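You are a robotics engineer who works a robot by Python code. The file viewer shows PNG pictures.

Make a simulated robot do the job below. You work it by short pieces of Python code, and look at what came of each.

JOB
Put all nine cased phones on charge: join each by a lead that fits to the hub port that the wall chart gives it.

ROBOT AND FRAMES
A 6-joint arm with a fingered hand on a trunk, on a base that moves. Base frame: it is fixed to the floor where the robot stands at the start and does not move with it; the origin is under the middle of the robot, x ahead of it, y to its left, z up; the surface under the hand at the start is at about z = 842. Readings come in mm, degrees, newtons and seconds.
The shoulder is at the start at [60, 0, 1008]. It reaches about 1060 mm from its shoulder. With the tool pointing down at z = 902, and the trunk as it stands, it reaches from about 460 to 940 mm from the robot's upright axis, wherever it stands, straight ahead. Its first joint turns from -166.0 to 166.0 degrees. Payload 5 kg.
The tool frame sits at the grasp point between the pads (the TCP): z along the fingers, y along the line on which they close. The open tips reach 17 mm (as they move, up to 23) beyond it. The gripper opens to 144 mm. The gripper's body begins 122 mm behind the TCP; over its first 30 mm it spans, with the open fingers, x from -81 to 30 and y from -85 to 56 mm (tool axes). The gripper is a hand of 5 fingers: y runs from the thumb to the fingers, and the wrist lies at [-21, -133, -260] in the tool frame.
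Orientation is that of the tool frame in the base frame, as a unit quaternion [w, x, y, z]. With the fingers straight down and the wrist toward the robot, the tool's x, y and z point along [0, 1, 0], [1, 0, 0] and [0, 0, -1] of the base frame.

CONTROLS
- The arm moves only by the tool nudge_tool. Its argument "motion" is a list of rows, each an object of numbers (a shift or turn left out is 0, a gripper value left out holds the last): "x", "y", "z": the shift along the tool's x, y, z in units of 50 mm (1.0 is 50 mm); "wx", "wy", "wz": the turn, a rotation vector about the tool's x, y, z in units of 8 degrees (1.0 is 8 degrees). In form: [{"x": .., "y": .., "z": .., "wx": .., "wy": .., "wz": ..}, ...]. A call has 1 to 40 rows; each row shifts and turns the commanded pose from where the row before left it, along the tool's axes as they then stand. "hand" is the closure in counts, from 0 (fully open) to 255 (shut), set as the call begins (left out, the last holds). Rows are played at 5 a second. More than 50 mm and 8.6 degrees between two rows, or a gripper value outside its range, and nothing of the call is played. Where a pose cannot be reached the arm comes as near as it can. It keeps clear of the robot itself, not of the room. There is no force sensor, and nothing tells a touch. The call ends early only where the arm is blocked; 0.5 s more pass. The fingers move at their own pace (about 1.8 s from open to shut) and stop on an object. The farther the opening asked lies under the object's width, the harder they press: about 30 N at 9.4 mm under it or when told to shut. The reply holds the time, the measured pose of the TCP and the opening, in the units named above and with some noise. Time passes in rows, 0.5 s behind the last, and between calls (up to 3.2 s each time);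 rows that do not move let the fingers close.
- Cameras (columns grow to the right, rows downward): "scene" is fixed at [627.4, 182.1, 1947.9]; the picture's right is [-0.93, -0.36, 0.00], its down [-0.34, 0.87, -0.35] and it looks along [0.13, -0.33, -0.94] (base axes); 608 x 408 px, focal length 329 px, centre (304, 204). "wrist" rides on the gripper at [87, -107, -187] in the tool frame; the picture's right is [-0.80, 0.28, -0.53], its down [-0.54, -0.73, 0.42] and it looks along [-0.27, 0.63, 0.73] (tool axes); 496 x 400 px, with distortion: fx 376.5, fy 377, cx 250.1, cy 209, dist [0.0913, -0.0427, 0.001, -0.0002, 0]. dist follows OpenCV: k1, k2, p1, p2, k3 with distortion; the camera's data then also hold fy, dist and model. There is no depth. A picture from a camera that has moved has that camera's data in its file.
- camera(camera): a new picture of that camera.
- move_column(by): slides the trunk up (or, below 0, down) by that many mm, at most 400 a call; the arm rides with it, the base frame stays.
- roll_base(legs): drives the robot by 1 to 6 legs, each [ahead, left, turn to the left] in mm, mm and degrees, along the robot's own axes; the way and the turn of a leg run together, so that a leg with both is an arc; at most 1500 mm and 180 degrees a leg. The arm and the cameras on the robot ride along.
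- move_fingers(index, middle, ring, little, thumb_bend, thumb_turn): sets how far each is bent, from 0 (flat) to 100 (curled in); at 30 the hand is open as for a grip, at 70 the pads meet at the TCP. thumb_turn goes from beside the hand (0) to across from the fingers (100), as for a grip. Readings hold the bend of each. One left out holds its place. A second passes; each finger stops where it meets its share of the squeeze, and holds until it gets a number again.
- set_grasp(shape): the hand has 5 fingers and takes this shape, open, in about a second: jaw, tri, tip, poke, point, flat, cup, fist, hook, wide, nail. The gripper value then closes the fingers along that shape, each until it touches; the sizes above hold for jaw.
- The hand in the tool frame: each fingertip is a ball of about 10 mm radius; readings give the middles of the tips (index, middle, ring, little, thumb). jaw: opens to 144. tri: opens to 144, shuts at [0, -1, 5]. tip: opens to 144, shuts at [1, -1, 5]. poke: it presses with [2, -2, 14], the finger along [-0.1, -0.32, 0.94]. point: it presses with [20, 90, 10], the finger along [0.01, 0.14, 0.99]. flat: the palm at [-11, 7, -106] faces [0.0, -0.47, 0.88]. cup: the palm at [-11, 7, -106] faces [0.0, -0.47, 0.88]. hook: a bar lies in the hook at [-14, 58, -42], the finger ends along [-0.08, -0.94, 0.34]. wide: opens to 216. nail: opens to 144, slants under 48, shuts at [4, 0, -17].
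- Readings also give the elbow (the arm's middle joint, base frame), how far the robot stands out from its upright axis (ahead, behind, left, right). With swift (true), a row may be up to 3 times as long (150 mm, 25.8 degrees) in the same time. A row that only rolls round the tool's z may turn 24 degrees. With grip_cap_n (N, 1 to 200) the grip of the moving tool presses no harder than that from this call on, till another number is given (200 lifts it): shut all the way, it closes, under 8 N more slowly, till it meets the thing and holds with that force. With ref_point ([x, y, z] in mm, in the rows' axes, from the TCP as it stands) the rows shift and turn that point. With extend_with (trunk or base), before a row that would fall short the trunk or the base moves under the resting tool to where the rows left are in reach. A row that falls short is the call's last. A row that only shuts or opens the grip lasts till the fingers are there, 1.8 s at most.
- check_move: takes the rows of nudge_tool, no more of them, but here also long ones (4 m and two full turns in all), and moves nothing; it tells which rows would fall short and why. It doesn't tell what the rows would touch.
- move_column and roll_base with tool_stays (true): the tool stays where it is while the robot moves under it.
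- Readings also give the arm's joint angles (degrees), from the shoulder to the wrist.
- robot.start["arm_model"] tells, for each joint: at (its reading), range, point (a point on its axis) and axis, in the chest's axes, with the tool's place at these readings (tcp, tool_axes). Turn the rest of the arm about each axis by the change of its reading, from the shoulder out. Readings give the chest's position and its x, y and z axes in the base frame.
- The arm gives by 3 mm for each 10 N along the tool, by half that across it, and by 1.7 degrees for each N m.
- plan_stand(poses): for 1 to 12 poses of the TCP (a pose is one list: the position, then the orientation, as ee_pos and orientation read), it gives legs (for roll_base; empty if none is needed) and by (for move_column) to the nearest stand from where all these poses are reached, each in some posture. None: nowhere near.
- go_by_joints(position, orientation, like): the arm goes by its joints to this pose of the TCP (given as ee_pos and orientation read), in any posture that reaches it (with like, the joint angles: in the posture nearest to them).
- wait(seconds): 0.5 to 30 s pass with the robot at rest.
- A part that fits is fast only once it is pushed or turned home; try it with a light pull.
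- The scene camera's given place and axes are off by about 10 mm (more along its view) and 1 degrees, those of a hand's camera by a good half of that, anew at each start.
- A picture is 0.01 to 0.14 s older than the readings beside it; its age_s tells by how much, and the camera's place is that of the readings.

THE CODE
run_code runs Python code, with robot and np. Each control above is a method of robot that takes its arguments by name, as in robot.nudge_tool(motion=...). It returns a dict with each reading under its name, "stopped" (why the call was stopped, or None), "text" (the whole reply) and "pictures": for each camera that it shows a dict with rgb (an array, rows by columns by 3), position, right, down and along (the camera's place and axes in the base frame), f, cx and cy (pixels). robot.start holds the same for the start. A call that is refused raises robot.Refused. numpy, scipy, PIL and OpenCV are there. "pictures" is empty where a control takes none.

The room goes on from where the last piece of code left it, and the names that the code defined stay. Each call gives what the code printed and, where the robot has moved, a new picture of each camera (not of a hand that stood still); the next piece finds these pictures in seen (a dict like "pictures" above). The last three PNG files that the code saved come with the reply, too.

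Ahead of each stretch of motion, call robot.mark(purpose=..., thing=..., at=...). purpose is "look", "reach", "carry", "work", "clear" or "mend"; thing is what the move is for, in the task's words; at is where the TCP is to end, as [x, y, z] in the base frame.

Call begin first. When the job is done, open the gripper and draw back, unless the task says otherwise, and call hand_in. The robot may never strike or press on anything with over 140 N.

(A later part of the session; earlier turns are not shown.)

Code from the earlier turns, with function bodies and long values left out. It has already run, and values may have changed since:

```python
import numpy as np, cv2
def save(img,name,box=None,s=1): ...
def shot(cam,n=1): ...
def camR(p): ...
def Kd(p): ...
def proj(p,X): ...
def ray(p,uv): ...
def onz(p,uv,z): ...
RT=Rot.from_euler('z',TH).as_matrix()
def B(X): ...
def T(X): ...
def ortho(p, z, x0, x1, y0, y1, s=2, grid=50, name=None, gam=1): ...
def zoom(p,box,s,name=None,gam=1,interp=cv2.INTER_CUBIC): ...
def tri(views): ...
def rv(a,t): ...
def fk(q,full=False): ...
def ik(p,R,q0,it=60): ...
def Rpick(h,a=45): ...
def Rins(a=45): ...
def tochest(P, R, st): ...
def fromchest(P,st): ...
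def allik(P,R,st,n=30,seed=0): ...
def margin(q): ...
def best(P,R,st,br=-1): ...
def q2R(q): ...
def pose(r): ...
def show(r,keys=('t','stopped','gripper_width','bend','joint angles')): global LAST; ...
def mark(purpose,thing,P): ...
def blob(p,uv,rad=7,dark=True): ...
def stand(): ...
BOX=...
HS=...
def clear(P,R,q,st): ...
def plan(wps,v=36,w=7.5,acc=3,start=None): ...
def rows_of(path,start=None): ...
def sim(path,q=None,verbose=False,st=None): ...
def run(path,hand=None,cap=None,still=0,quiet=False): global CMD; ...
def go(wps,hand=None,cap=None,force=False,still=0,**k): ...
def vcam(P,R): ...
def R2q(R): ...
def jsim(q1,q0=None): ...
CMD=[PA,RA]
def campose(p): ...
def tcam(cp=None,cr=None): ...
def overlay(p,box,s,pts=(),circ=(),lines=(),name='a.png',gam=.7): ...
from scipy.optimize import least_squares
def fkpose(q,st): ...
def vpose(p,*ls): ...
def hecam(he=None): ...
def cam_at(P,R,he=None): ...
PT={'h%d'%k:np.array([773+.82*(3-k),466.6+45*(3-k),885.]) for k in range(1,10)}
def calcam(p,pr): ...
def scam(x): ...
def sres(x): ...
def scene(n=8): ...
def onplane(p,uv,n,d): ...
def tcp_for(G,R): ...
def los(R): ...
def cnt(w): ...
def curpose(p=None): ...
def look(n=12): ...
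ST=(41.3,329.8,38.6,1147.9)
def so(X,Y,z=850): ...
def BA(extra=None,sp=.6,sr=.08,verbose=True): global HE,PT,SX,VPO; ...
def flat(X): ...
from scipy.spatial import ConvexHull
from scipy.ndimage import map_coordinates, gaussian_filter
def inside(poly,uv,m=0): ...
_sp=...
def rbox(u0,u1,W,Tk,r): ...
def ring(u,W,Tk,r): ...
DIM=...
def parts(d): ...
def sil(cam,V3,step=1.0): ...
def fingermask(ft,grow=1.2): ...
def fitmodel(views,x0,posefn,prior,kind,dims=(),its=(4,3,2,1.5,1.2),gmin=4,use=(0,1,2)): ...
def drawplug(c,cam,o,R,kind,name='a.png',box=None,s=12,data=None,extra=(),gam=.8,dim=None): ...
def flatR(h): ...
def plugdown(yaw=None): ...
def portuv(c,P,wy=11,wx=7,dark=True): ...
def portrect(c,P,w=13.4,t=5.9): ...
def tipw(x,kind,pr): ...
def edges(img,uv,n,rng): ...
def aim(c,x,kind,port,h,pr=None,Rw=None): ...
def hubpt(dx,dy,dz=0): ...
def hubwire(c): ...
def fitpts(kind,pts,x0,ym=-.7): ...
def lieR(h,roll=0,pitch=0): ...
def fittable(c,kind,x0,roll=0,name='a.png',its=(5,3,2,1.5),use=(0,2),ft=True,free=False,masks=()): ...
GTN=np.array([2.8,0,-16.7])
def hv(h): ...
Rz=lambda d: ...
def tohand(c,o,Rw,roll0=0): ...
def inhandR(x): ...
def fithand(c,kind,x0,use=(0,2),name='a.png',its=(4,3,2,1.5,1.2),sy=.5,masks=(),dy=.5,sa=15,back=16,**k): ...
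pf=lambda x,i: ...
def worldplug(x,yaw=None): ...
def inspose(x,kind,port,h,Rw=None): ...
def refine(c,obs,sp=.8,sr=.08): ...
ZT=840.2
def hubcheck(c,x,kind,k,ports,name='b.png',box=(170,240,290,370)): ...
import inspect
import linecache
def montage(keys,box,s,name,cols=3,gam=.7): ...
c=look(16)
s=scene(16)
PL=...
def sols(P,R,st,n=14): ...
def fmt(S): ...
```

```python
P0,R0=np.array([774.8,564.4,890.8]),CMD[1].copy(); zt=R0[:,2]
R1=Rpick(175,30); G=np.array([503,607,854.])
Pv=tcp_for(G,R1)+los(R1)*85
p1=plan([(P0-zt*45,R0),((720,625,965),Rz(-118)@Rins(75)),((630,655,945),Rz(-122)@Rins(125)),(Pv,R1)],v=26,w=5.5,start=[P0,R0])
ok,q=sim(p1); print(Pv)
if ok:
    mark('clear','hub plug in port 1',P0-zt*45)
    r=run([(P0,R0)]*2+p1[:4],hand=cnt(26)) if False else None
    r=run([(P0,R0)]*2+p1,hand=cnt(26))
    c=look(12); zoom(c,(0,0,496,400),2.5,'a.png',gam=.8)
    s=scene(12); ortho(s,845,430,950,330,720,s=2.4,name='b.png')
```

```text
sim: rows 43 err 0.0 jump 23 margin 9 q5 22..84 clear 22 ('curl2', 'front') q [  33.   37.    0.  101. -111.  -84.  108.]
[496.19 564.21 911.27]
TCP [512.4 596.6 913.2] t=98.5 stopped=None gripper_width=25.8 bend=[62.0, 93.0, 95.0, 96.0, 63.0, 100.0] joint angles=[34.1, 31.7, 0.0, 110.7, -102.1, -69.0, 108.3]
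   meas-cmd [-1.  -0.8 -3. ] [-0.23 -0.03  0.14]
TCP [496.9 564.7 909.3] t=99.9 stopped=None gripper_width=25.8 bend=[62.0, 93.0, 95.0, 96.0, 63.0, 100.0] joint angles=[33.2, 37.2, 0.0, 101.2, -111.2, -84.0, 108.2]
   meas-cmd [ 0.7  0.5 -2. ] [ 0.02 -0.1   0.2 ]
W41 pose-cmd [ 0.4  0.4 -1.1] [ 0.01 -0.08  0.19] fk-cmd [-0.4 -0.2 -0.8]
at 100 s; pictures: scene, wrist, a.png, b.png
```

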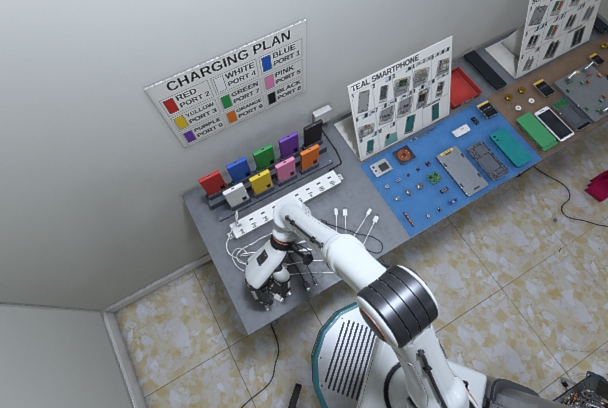

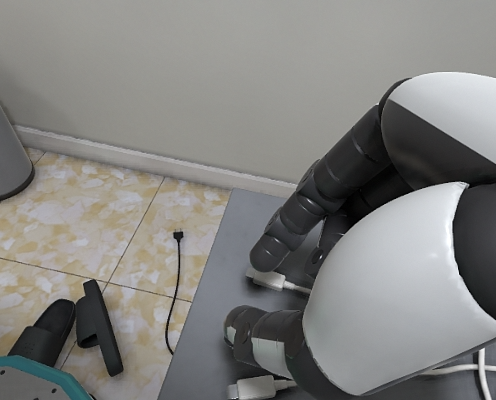

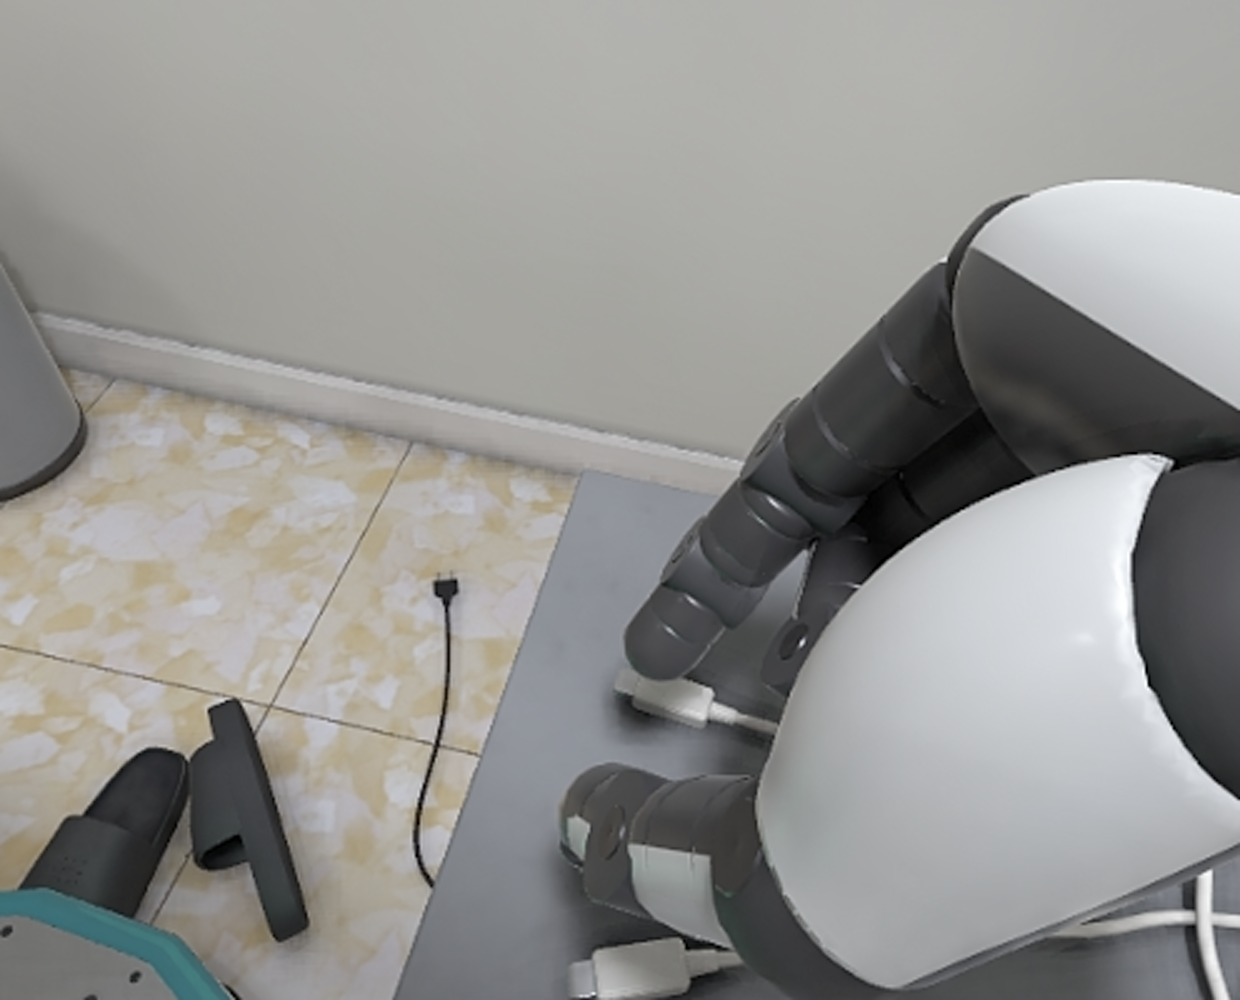

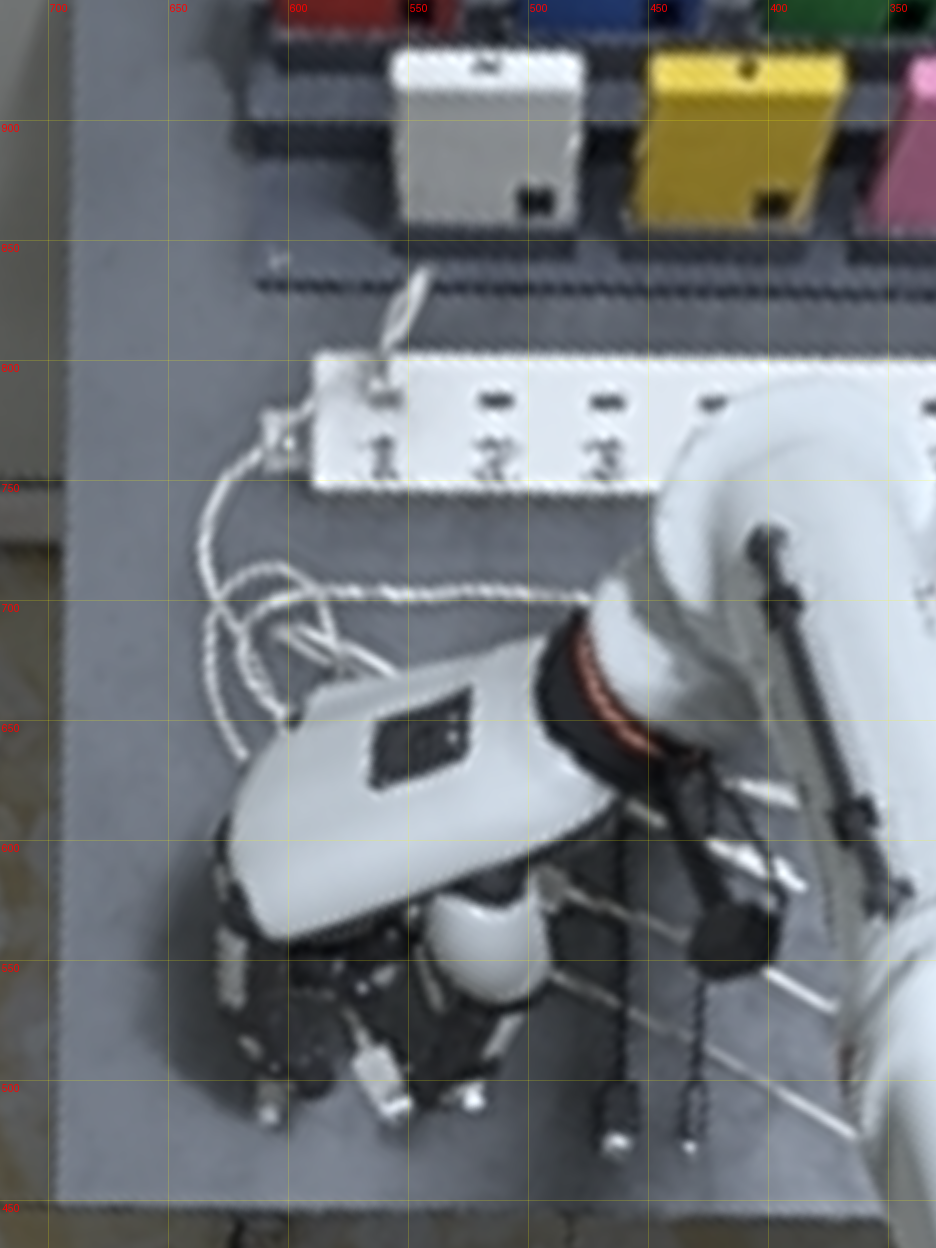

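```python
mark('reach','phone plug of the lead for the blue phone',tcp_for(G,R1))
r=robot.set_grasp(shape='nail'); show(r); print(r['fingertips'])
c=look(24); Cv=c
zoom(c,(235,255,305,305),16,'a.png',gam=.8)
print(onz(c,(252,274),844), onz(c,(284,283),844))
```

```text
TCP [496.5 564.6 909.5] t=100.8 stopped=None gripper_width=131.3 bend=[31.0, 93.0, 95.0, 96.0, 34.0, 98.0] joint angles=[33.3, 37.2, 0.0, 101.2, -111.2, -84.0, 108.2]
[[-0.3, 81.9, 3.5], [-11.4, -4.4, -66.4], [-35.5, -10.1, -78.4], [-51.7, -11.5, -87.9], [-0.5, -81.6, 3.0]]
W42 pose-cmd [ 0.1  0.3 -1. ] [-0.08 -0.01  0.11] fk-cmd [-0.  -0.9 -0.8]
[758.92 176.67 844.  ] [778.07 159.35 844.  ]
at 108 s; pictures: scene, wrist, a.png
```

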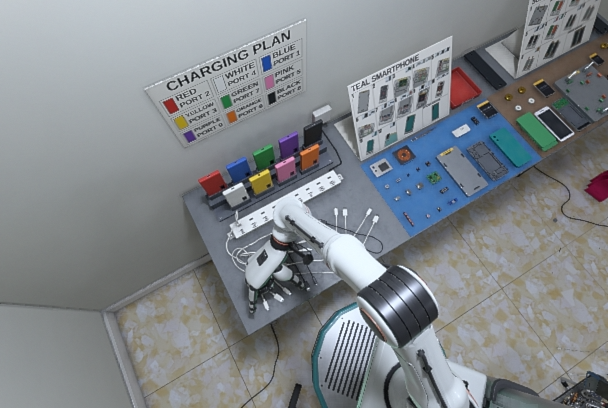

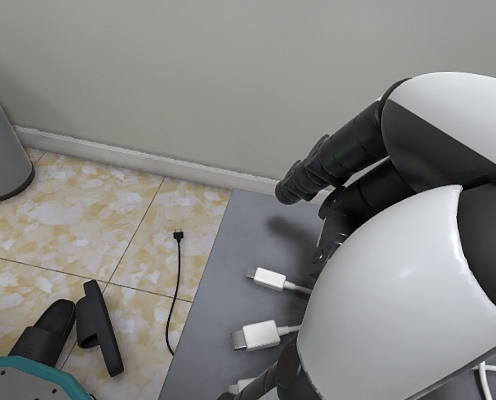

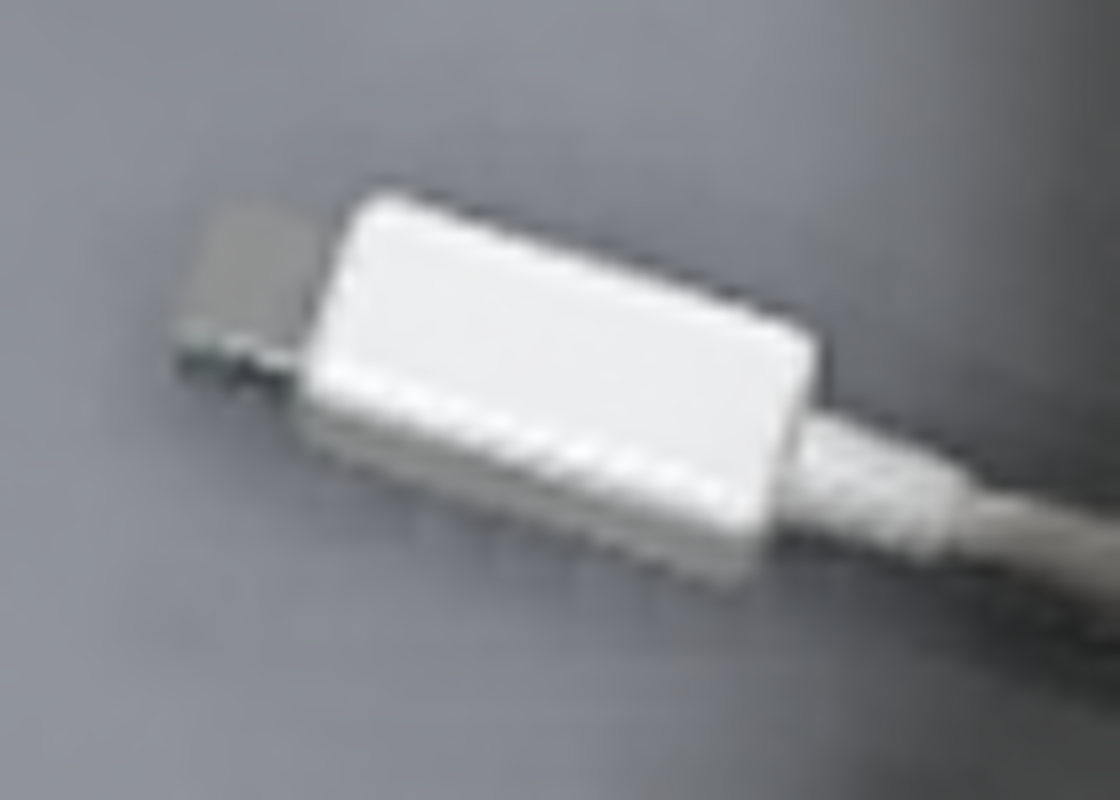

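```python
def onb(c,uv,z): return T(onz(c,np.array(uv,float),z))
for uv in [(258.6,267),(254.1,280),(285.9,275.9),(282.2,288.8)]: print(onb(Cv,uv,ZT+6.5).round(1))
print('shell',onb(Cv,(249.4,267.2),ZT+4.5).round(1),onb(Cv,(245.9,275.8),ZT+4.5).round(1))
f0=(onb(Cv,(258.6,267),ZT+6.5)+onb(Cv,(254.1,280),ZT+6.5))/2
x0=np.r_[f0[:2],180.]
pf=lambda x,i:(B([x[0],x[1],ZT+3.3]),RT@lieR(x[2]))
x,sd,e,data=fitmodel([(Cv,Cv['f32'],[])],x0,pf,lambda x:(x-x0)/np.array([5,5,10]),'C',dims=('Lb','Wb','Tb','Ls','Ws'),its=(3,2,1.5,1.2),use=(0,1,2))
print(x.round(2),sd.round(2),e)
d={**DIM['C'],**dict(zip(('Lb','Wb','Tb','Ls','Ws'),x[3:]))}
drawplug(Cv,Cv,*pf(x,0),'C','a.png',data=data,dim=d,s=16)
```

```text
[490.  614.8 846.7]
[488.9 602.7 846.7]
[512.3 612.2 846.7]
[511.1 600.6 846.7]
shell [482.9 614.1 844.7] [481.8 605.9 844.7]
[488.85 610.67 174.37  23.26   9.56   5.33   6.88   9.43] [0.14 0.14 0.62 0.3  0.49 0.84 0.55 0.51] 0.07
at 108 s; pictures: a.png
```

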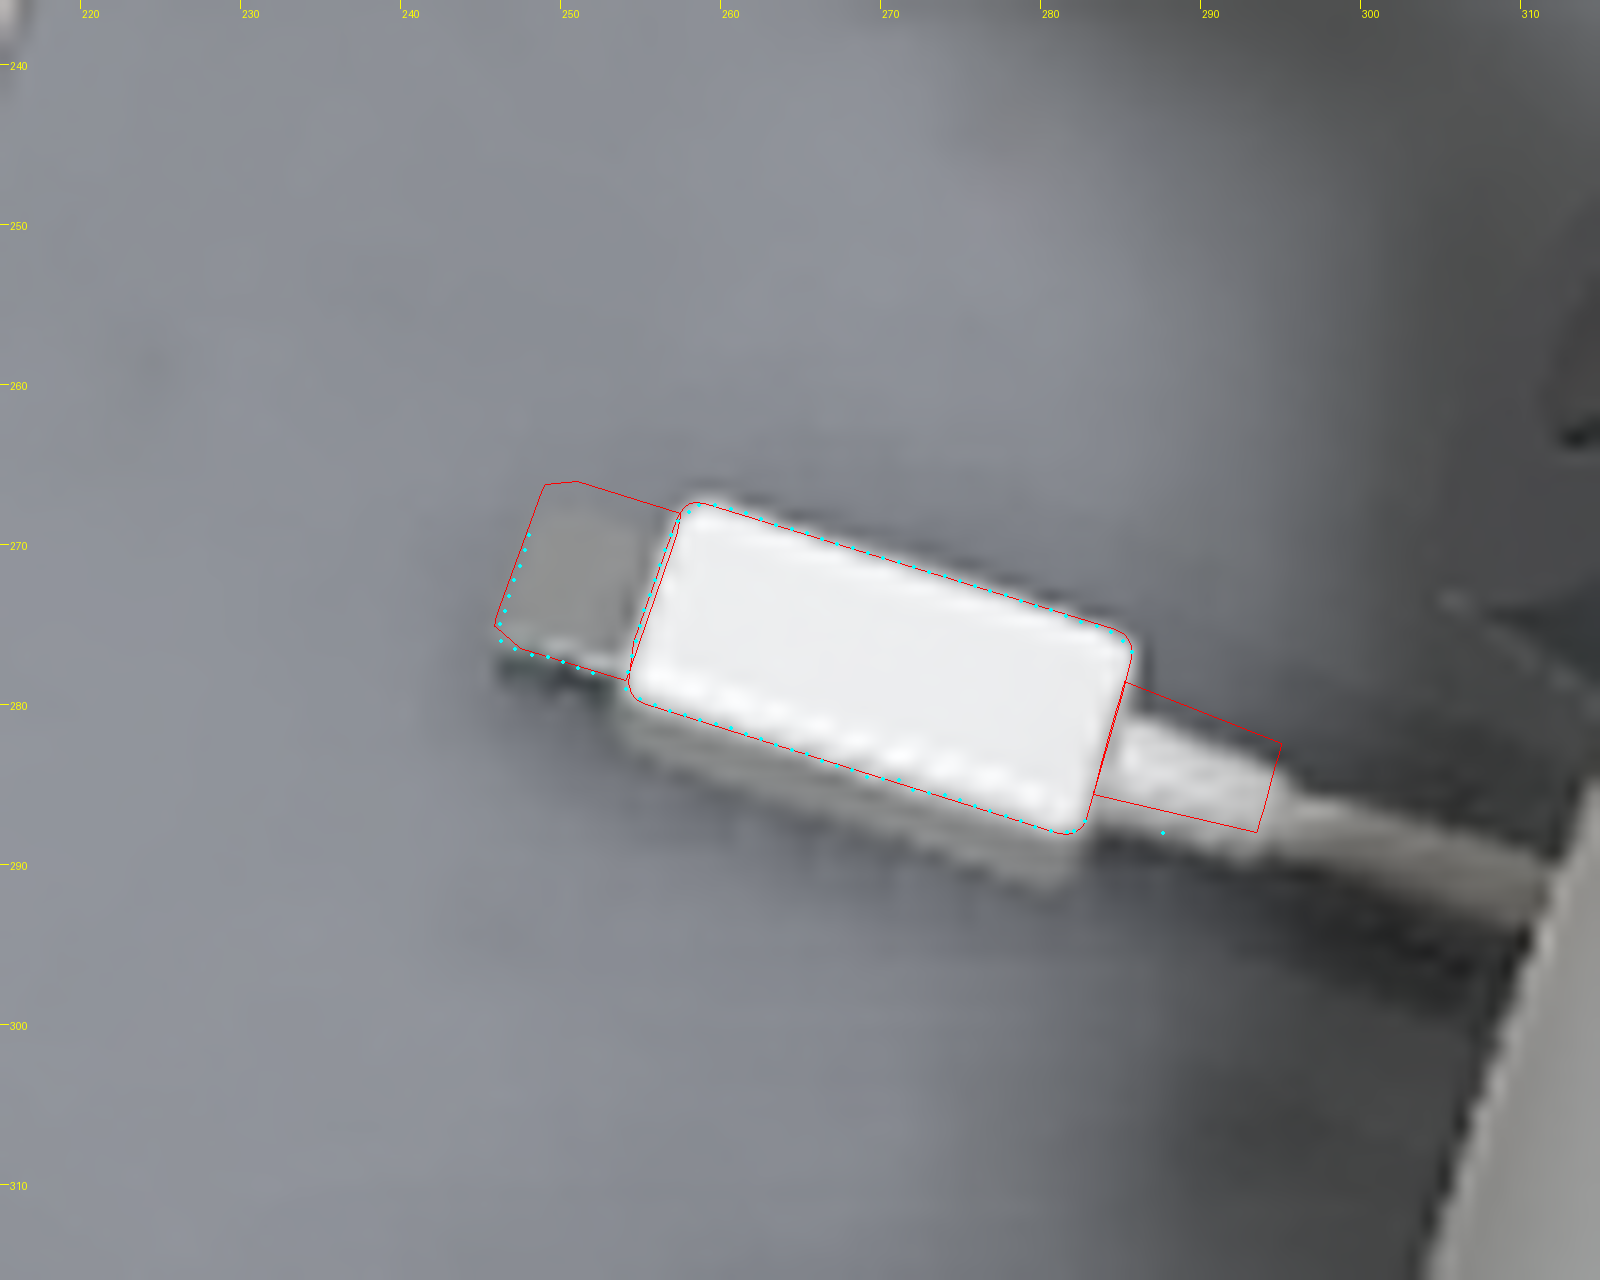

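```python
DIM['C'].update(Lb=23.2,Wb=12.,Tb=6.5,Ls=6.9)
def fittop(c,kind,x0,roll=0,name='a.png',its=(5,3,2,1.5),dims=False,masks=(),dz=0,pitch=0,ft=True,s=12):
    "fit the bright top face of a lying plug; x=[X,Y,h] of the front face"
    d=DIM[kind]; W,Tk=(d['Tb'],d['Wb']) if roll else (d['Wb'],d['Tb']); x=np.r_[x0,d['Lb'],W].astype(float); x0=x.copy()
    t=np.linspace(.12,.88,14); t2=np.linspace(.2,.8,7)
    U=np.r_[-t,-t,0*t2,0*t2-1]; V=np.r_[0*t+.5,0*t-.5,t2-.5,t2-.5]; NU=np.r_[0*t,0*t,0*t2+1,0*t2-1]; NV_=np.r_[0*t+1,0*t-1,0*t2,0*t2]
    def pts(x,e=0):
        R=lieR(x[2],0,pitch); o=np.array([x[0],x[1],ZT+Tk/2+dz])
        L=np.c_[U*x[3]+NU*(e-.25),V*x[4]+NV_*(e-.25),0*U+Tk/2-.35]
        return proj(c,B(L@R.T+o))
    mk=(fingermask(c['ft'],2) if ft else [])+list(masks)
    for rng in its:
        uv=pts(x); n=pts(x,1)-uv
        tg=np.r_[np.repeat([uv[13]-uv[0]],14,0),np.repeat([uv[27]-uv[14]],14,0),np.repeat([uv[34]-uv[28]],7,0),np.repeat([uv[41]-uv[35]],7,0)]
        nn=np.c_[-tg[:,1],tg[:,0]]; nn/=np.linalg.norm(nn,axis=1)[:,None]; nn*=np.sign((nn*n).sum(1))[:,None]
        ok=~((NU<0)&(np.abs(V)*x[4]<3.3))
        for m in mk: ok&=~inside(m,uv)
        tt,g=edges(c['f32'],uv,nn,rng); w=np.clip((g-4)/25,0,1)**.5*ok; tgt=uv+tt[:,None]*nn
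        def f(x):
            r=((pts(x)-tgt)*nn).sum(1)*w/.35; r=np.sign(r)*np.sqrt(np.log1p(r*r))*.6
            return np.r_[r,(x-x0)/np.array([6,6,15,*((2,2) if dims else (.15,.15))])]
        x=least_squares(f,x,method='lm').x
    res=np.abs(((pts(x)-tgt)*nn).sum(1))[w>0]
    print('top fit',x.round(2),'n',(w>0).sum(),'res',np.median(res).round(2))
    if name: drawplug(c,c,B([x[0],x[1],ZT+Tk/2+dz]),RT@lieR(x[2],roll,pitch),kind,name,s=s)
    return x[:3]
xt=fittop(Cv,'C',[489.3,608.7,174.4],dims=True,its=(2,1.5,1.2),s=10)
f0=(onb(Cv,(243,326),ZT+8.5)+onb(Cv,(245,347),ZT+8.5))/2
xa=fittop(Cv,'A',[f0[0],f0[1],-165],dims=True,name='b.png',s=10)
```

```text
top fit [488.13 609.53 174.27  23.76  11.96] n 23 res 0.09
top fit [ 491.59  559.62 -154.58   24.24   18.52] n 39 res 0.08
at 108 s; pictures: a.png, b.png
```

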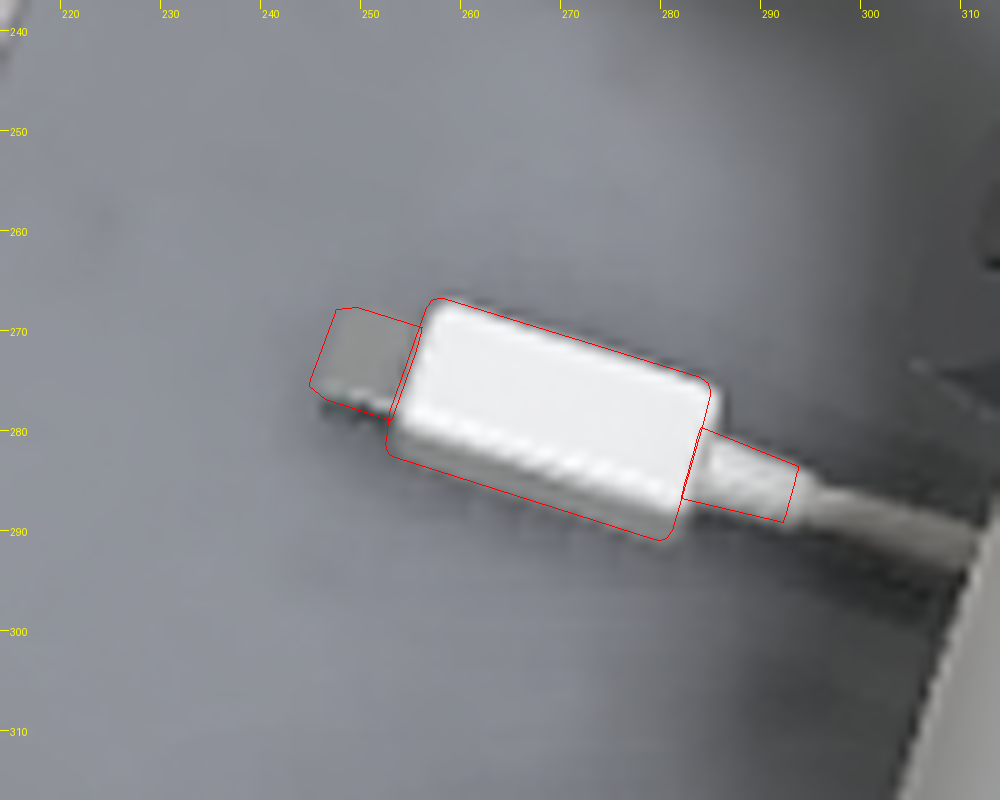

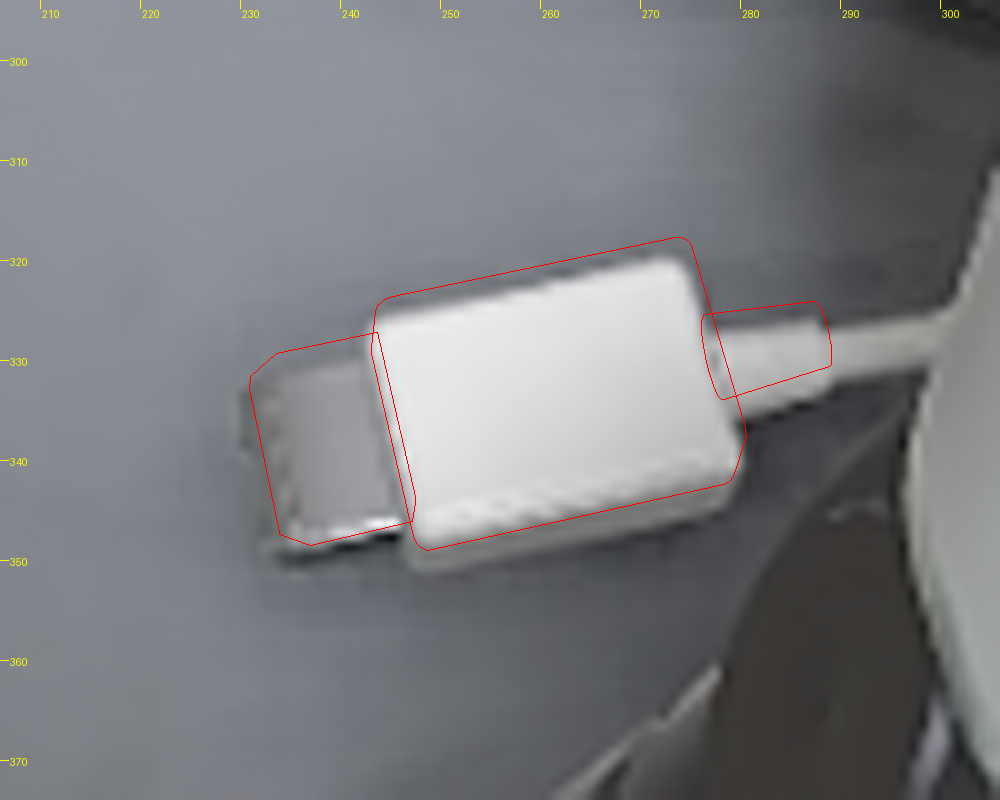

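```python
def pedges(img,uv,n,rng,pol=1):
    "strongest edge of given polarity (1: bright inside) along n"
    L=img.mean(-1); ts=np.arange(-rng-1,rng+1.01,.25); P=uv[:,None]+ts[None,:,None]*n[:,None]; tn=np.c_[-n[:,1],n[:,0]]
    pr=sum(map_coordinates(L,[(P+k*tn[:,None])[...,1]-.5,(P+k*tn[:,None])[...,0]-.5],order=3,prefilter=False,mode='nearest') for k in(-.7,0,.7))/3
    g=(pr[:,:-4]-pr[:,4:])*pol; tt=ts[2:-2]
    j=np.clip((g*np.exp(-.5*(tt/(rng*1.2))**2)).argmax(1),1,len(tt)-2); k=np.arange(len(j))
    den=g[k,j-1]-2*g[k,j]+g[k,j+1]; off=np.clip(.5*(g[k,j-1]-g[k,j+1])/np.where(den<-1e-6,den,-1e-6),-.5,.5)
    return tt[j]+off*.25,g[k,j]*(np.abs(tt[j])<=rng)
src=inspect.getsource(fittop).replace("edges(c['f32'],uv,nn,rng)","pedges(c['f32'],uv,nn,rng,pol)").replace("s=12):","s=12,pol=1):")
exec(src); SRC_fittop=src
xt=fittop(Cv,'C',[489.3,608.7,174.4],dims=True,s=10,ft=False)
xa=fittop(Cv,'A',[f0[0],f0[1],-160],dims=True,name='b.png',s=10,ft=False)
```

```text
top fit [488.35 612.55 174.06  24.06  12.3 ] n 37 res 0.05
top fit [ 491.15  560.51 -154.17   24.25   16.37] n 37 res 0.04
at 108 s; pictures: a.png, b.png
```

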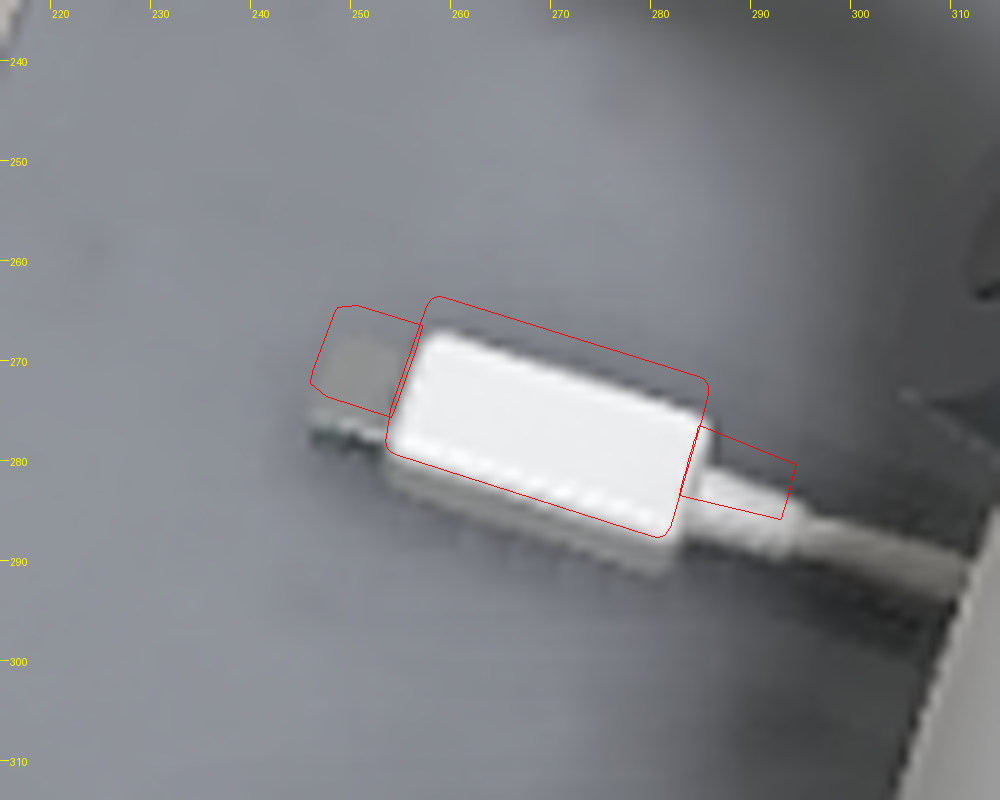

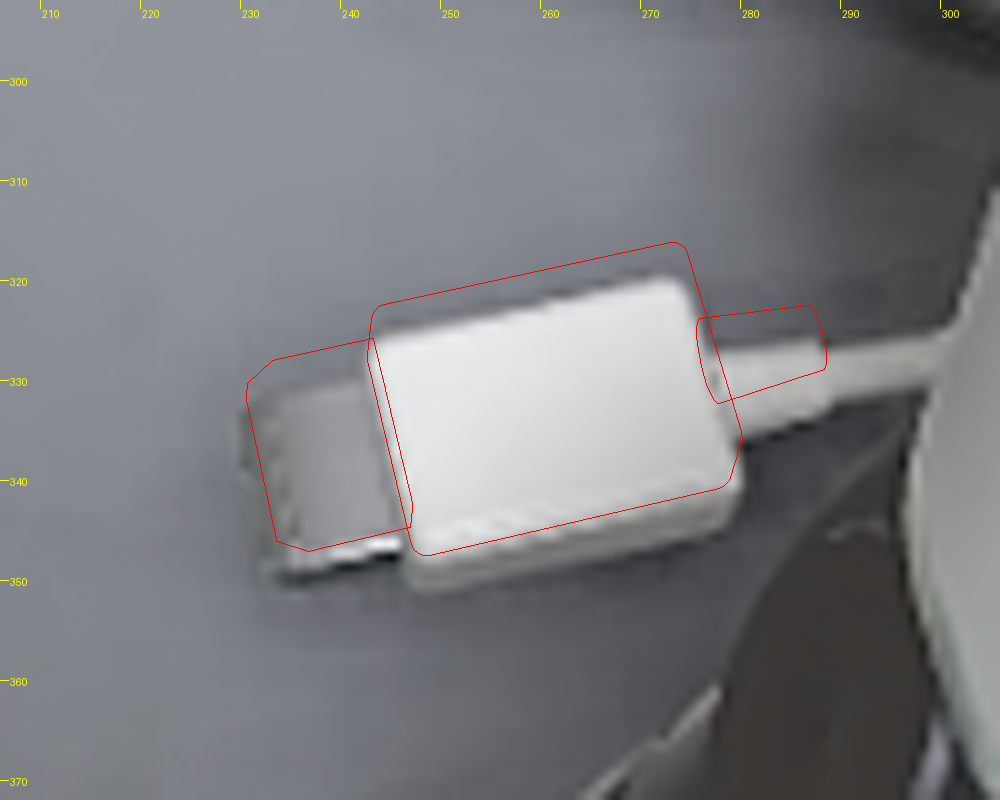

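```python
src=SRC_fittop.replace("0*U+Tk/2-.35]","0*U+(Tk/2-.35)*np.sign(R[2,2])]"); exec(src); SRC_fittop=src
print(lieR(180))
xt=fittop(Cv,'C',[489.3,608.7,174.4],dims=True,s=10,ft=False)
xa=fittop(Cv,'A',[f0[0],f0[1],-160],dims=True,name='b.png',s=10,ft=False)
```

```text
[[-1.  0.  0.]
 [ 0.  1.  0.]
 [ 0.  0. -1.]]
top fit [488.6  609.18 174.03  23.59  12.04] n 37 res 0.05
top fit [ 491.4   557.49 -154.19   23.57   15.91] n 37 res 0.04
at 108 s; pictures: a.png, b.png
```

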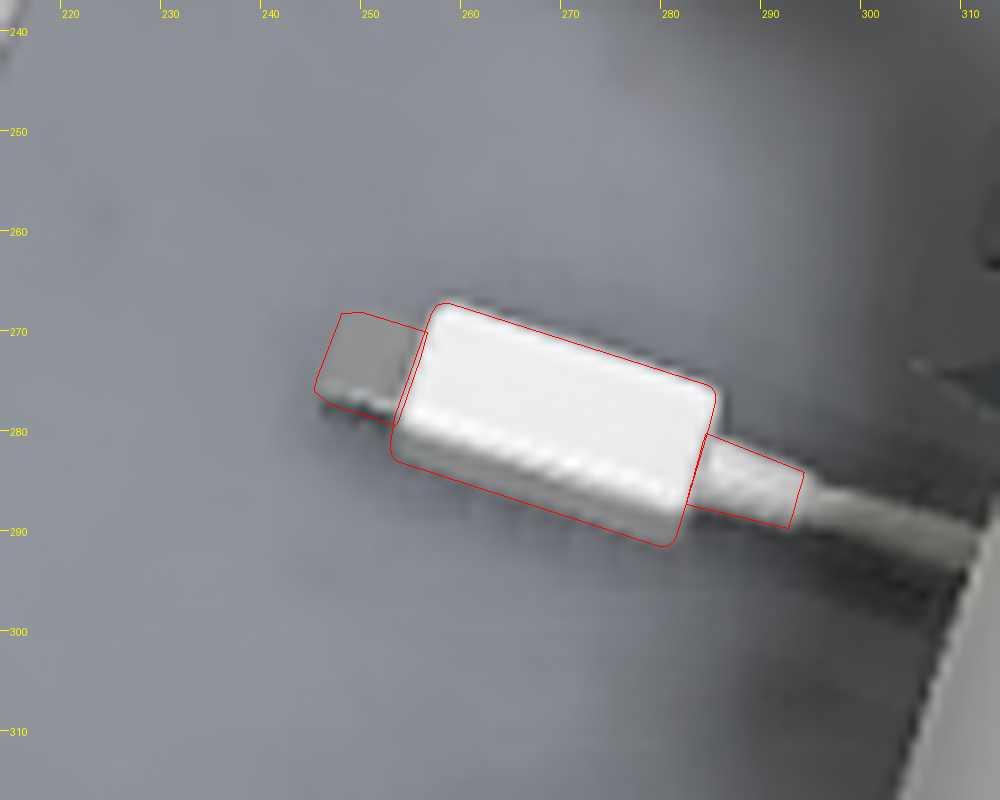

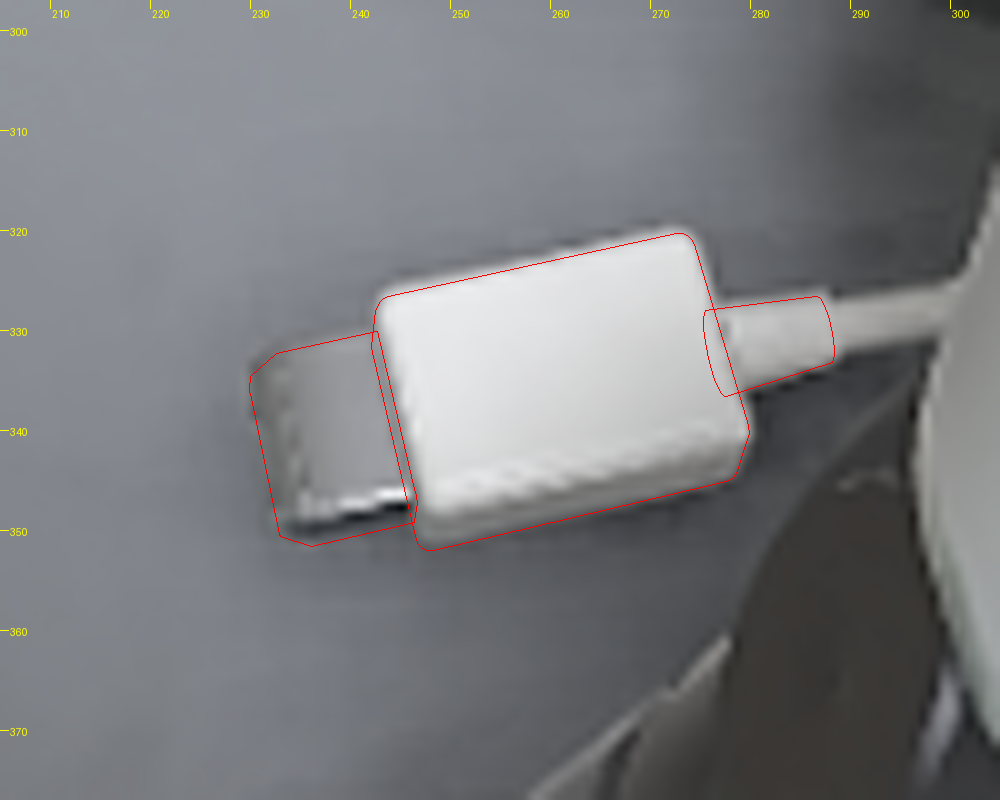

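```python
DIM['A'].update(Lb=23.3,Wb=15.6,Tb=8.3); DIM['C'].update(Lb=23.3)
GT=GTN=np.array([4.3,-1.0,-16.9])
def pickpose(x,kind,a=30,back=1.8,z=852.3):
    R=Rpick(x[2],a); G=np.r_[x[0],x[1],z]-hv(x[2])*(DIM[kind]['Lb']+back); return tcp_for(G,R),R
print(hv(174))
Pg,Rg=pickpose(xt,'C'); print(Pg)
mark('reach','phone plug of the lead for the blue phone',Pg)
p1=plan([(Pg+los(Rg)*38+[0,0,4],Rg)],v=8,w=1.6,acc=2)
p2=plan([(Pg+[0,0,12],Rg),(Pg,Rg)],v=7,acc=2,start=p1[-1])
path=plan([(Pg+los(Rg)*40+[0,0,6],Rg),(Pg+[0,0,13],Rg),(Pg,Rg)],v=8,acc=2); sim(path)
r=run(path,hand=cnt(21)); print(r['fingertips'])
c=look(16); Cg=c
xt2=fittop(c,'C',xt,its=(3,2,1.5))
```

```text
[-0.99  0.1   0.  ]
[508.97 608.05 835.51]
  sim: rows 13 err 0.0 jump 1 margin 46 q5 77..84 clear 6 ('curl2', 'table') q [  29.   48.    0.   96. -109.  -77.  104.]
TCP [509.5 607.9 836.1] t=111.9 stopped=None gripper_width=21.2 bend=[72.0, 93.0, 95.0, 96.0, 50.0, 100.0] joint angles=[28.9, 47.3, 0.0, 95.9, -110.0, -76.4, 104.6]
   meas-cmd [ 0.5 -0.1  0.6] [-0.84 -0.11  0.23]
[[3.6, 20.9, -15.5], [-13.1, -5.3, -66.5], [-35.5, -10.1, -78.4], [-50.4, -11.5, -88.0], [3.9, -21.1, -19.1]]
W43 pose-cmd [ 1.2 -0.8  1.4] [-0.84 -0.19  0.26] fk-cmd [ 0.7 -0.9  1.9]
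top fit [488.44 607.72 174.03  23.31  12.08] n 32 res 0.12
at 112 s; pictures: scene, wrist, a.png
```

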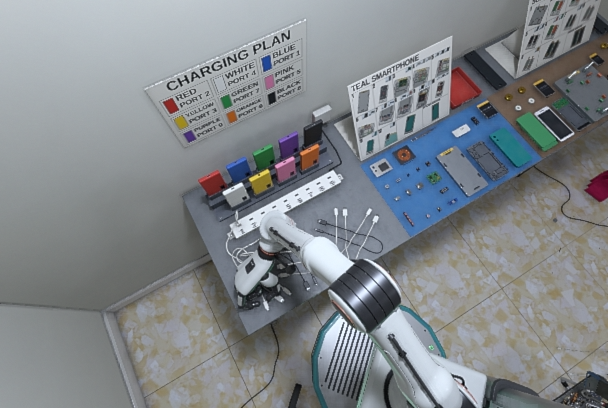

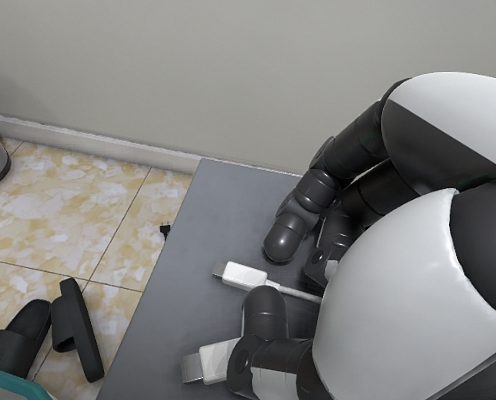

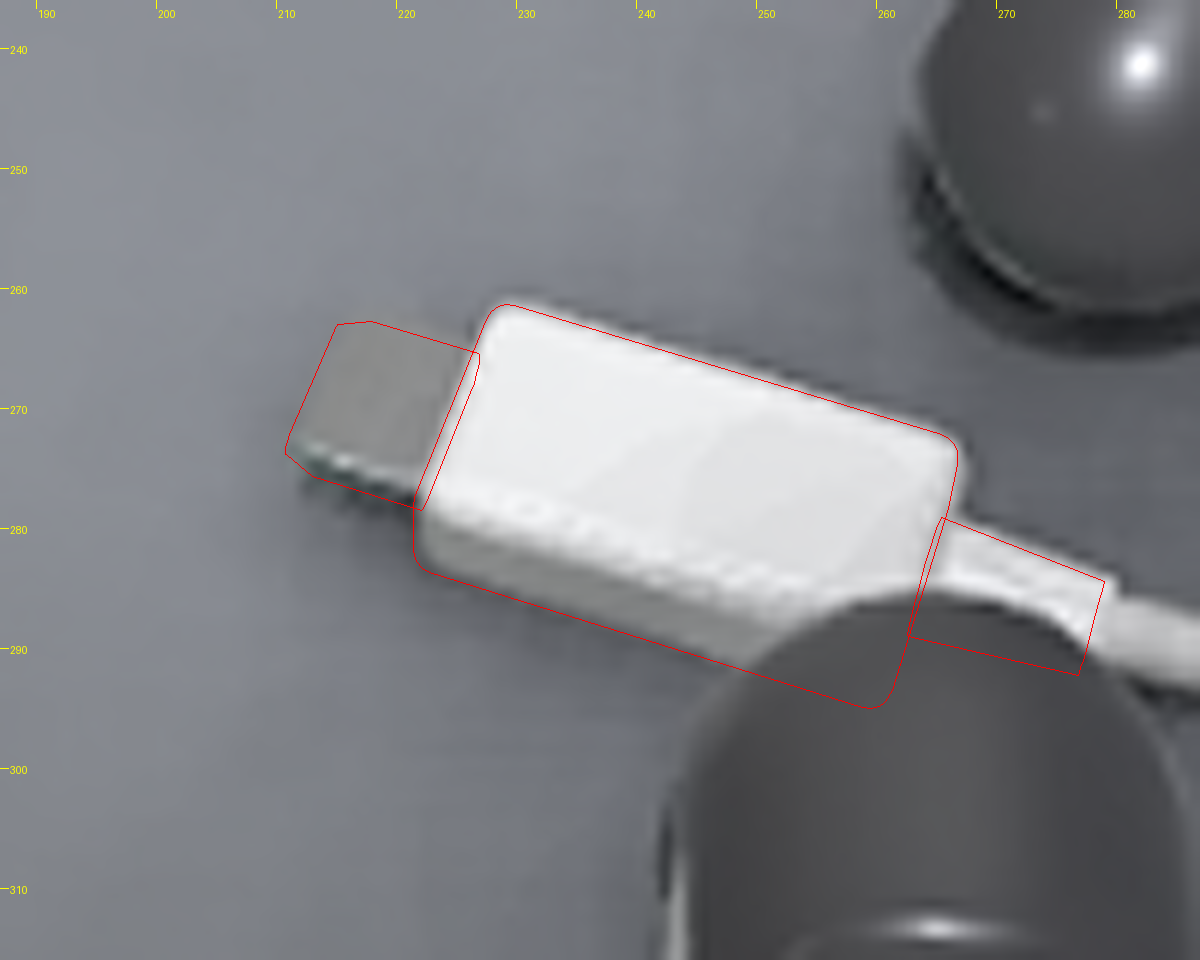

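```python
t=hecam(); ft=np.array(c['ft'])
def ballc(f,r=10):
    uv=proj(t,np.array(f)+r*_sp); return uv[ConvexHull(uv).vertices].tolist()
L=[ballc(ft[0]),ballc(ft[4])]; L=[l+l[:1] for l in L]
nail=[proj(t,ft[0]+np.array([[x,-dy+abs(x)**2/14,dz] for x in np.linspace(-7,7,9)])).tolist() for dy,dz in((7,9),)]
overlay(c,(225,205,325,325),9,lines=L+nail,name='a.png',gam=.55)
P,R=c['pr']; print('ball centres',(P+R@ft[0]).round(1),(P+R@ft[4]).round(1),'rear face',(np.r_[xt2[:2],0]-hv(xt2[2])*23.3).round(1))
```

```text
ball centres [516.8 627.8 851.9] [514.1 585.9 855.7] rear face [511.6 605.3   0. ]
at 112 s; pictures: a.png
```

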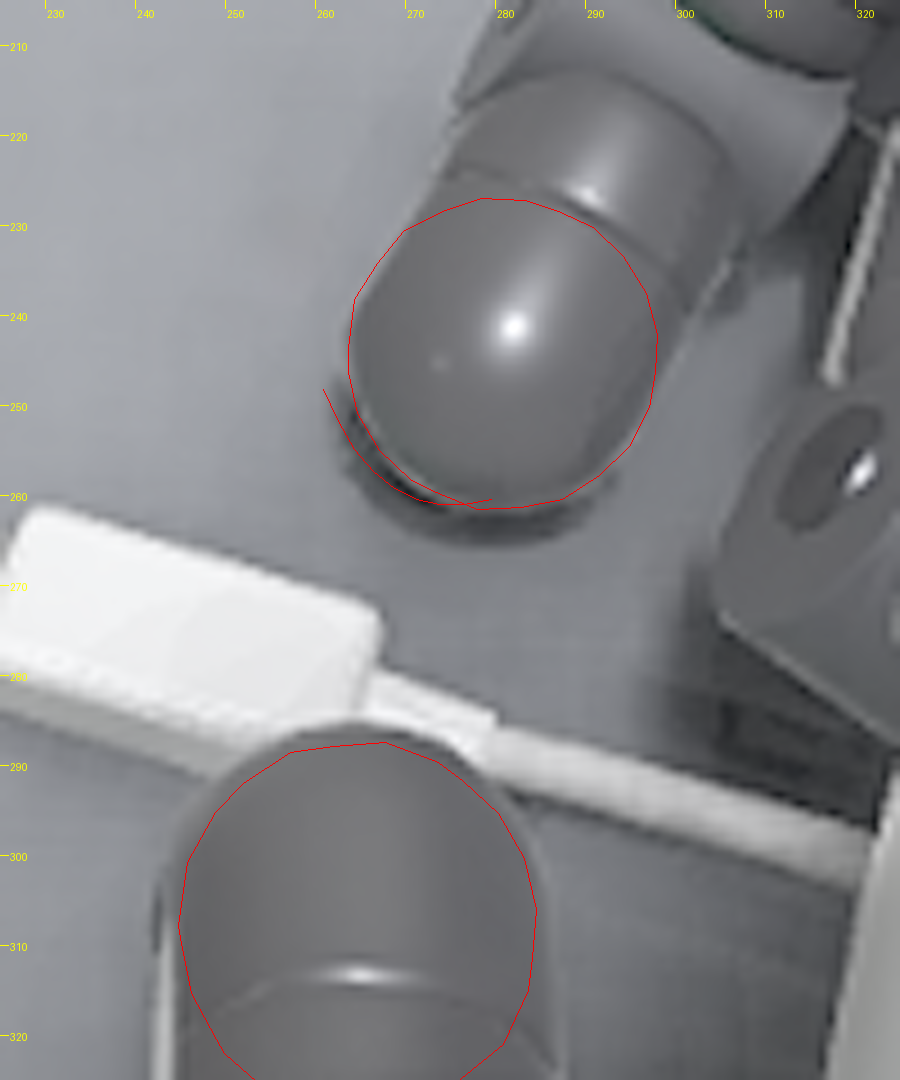

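```python
Pg2=Pg+hv(174)*2.3+[0,-.5,0]
r=run([(Pg2,Rg)]*2)
r=run([],hand=255,cap=5,still=4); print(r['fingertips'])
c=look(12); zoom(c,(200,225,310,325),8,'a.png',gam=.7)
```

```text
TCP [509.7 607.6 837.9] t=112.6 stopped=None gripper_width=20.4 bend=[72.0, 93.0, 95.0, 96.0, 50.0, 100.0] joint angles=[28.8, 47.1, 0.0, 96.0, -110.0, -76.4, 104.6]
   meas-cmd [ 3.1 -0.2  2.4] [-0.88 -0.15  0.5 ]
TCP [508.1 607.9 836.6] t=114.5 stopped=None gripper_width=6.5 bend=[74.0, 99.0, 100.0, 100.0, 52.0, 100.0] joint angles=[28.9, 47.2, 0.0, 96.2, -109.8, -76.4, 104.1]
   meas-cmd [1.4 0.1 1.1] [-0.6  -0.04  0.27]
[[5.7, 11.4, -16.1], [-12.1, -5.2, -79.6], [-34.9, -9.6, -88.5], [-51.9, -8.8, -97.7], [4.3, -15.3, -19.1]]
W44 pose-cmd [ 1.1 -0.9  0.4] [-0.57 -0.07  0.27] fk-cmd [ 1.5 -0.4  1.8]
at 115 s; pictures: scene, wrist, a.png
```

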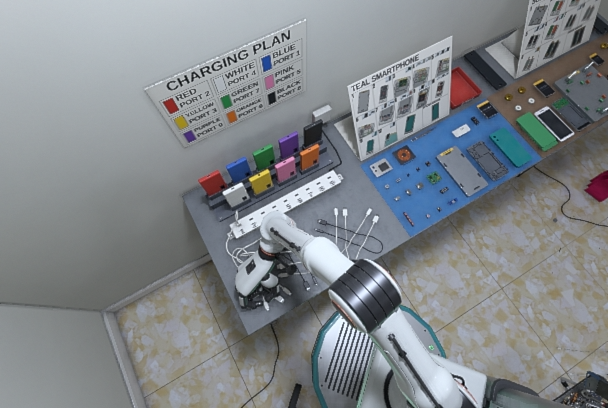

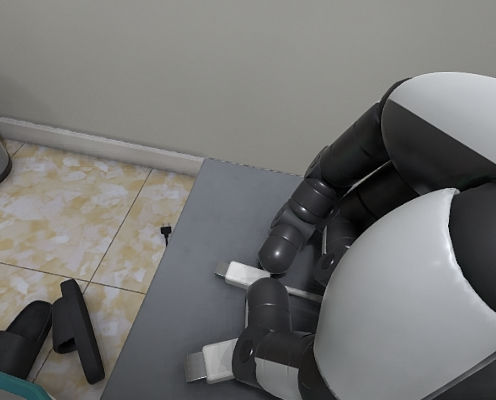

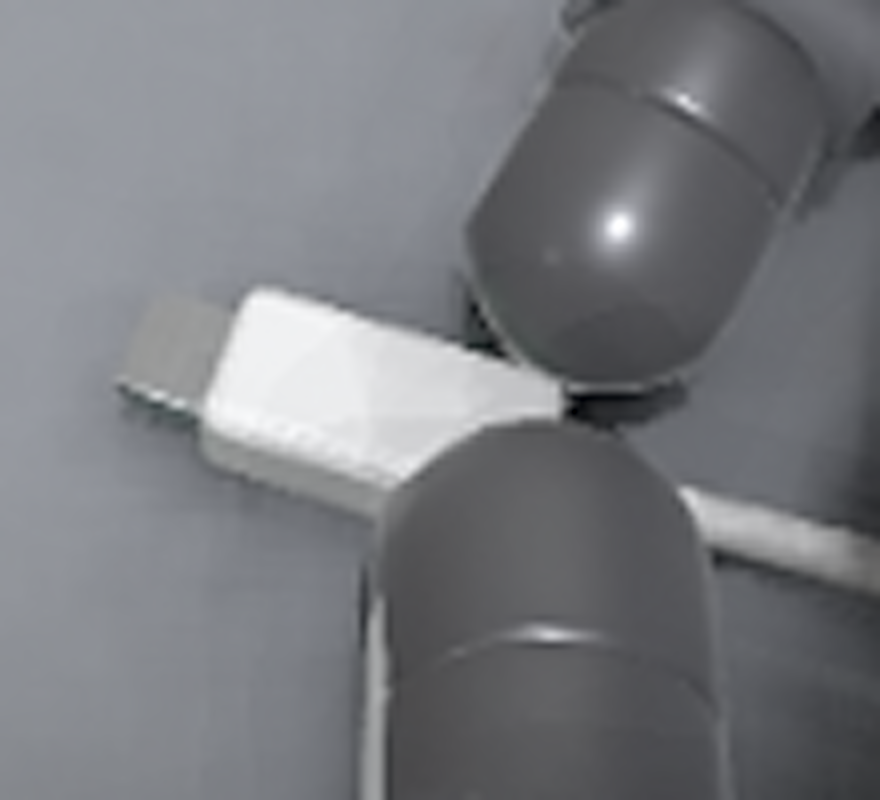

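```python
mark('carry','phone plug of the lead for the blue phone',CMD[0]+[3,0,26])
r=go([(CMD[0]+[3,0,26],None)],v=8,acc=2); print(r['fingertips'])
c0=c; c=look(16)
xt3=fittop(c0,'C',xt2,its=(3,2,1.5),name=None)
XH=tohand(c0,np.r_[xt3[:2],ZT+3.25],lieR(xt3[2])); print(XH)
XH=fithand(c,'C',XH,use=(0,1),its=(3,2,1.5,1.2),back=20)
s=scene(8); ortho(s,845,430,950,330,720,s=2,name='b.png')
```

```text
sim: rows 5 err 0.0 jump 1 margin 50 q5 77..78 clear 10 ('curl2', 'table') q [  29.   45.    0.   97. -109.  -78.  106.]
TCP [510.2 607.3 859.4] t=115.8 stopped=None gripper_width=3.5 bend=[74.0, 98.0, 99.0, 100.0, 53.0, 100.0] joint angles=[29.2, 44.6, 0.0, 96.7, -109.6, -78.5, 106.4]
   meas-cmd [ 0.5 -0.5 -2.1] [-0.14 -0.02  0.15]
[[5.0, 12.1, -15.1], [-11.8, -4.9, -77.6], [-35.7, -8.1, -86.6], [-51.2, -9.9, -94.6], [3.4, -15.5, -18.7]]
W45 pose-cmd [ 0.1 -0.2 -1.4] [-0.15 -0.01  0.16] fk-cmd [ 0.  -1.6 -0. ]
top fit [487.89 607.18 174.6   23.3   12.07] n 24 res 0.05
[20.97 -1.79  3.37 29.88 -0.3   0.  ]
in hand [21.22  0.11  4.6  25.45  3.46  0.07] +- [0.4 0.6 1.  2.4 1.3 3.6] res 0.1 tip [27.43  0.52  7.56]
at 116 s; pictures: scene, wrist, a.png, b.png
```

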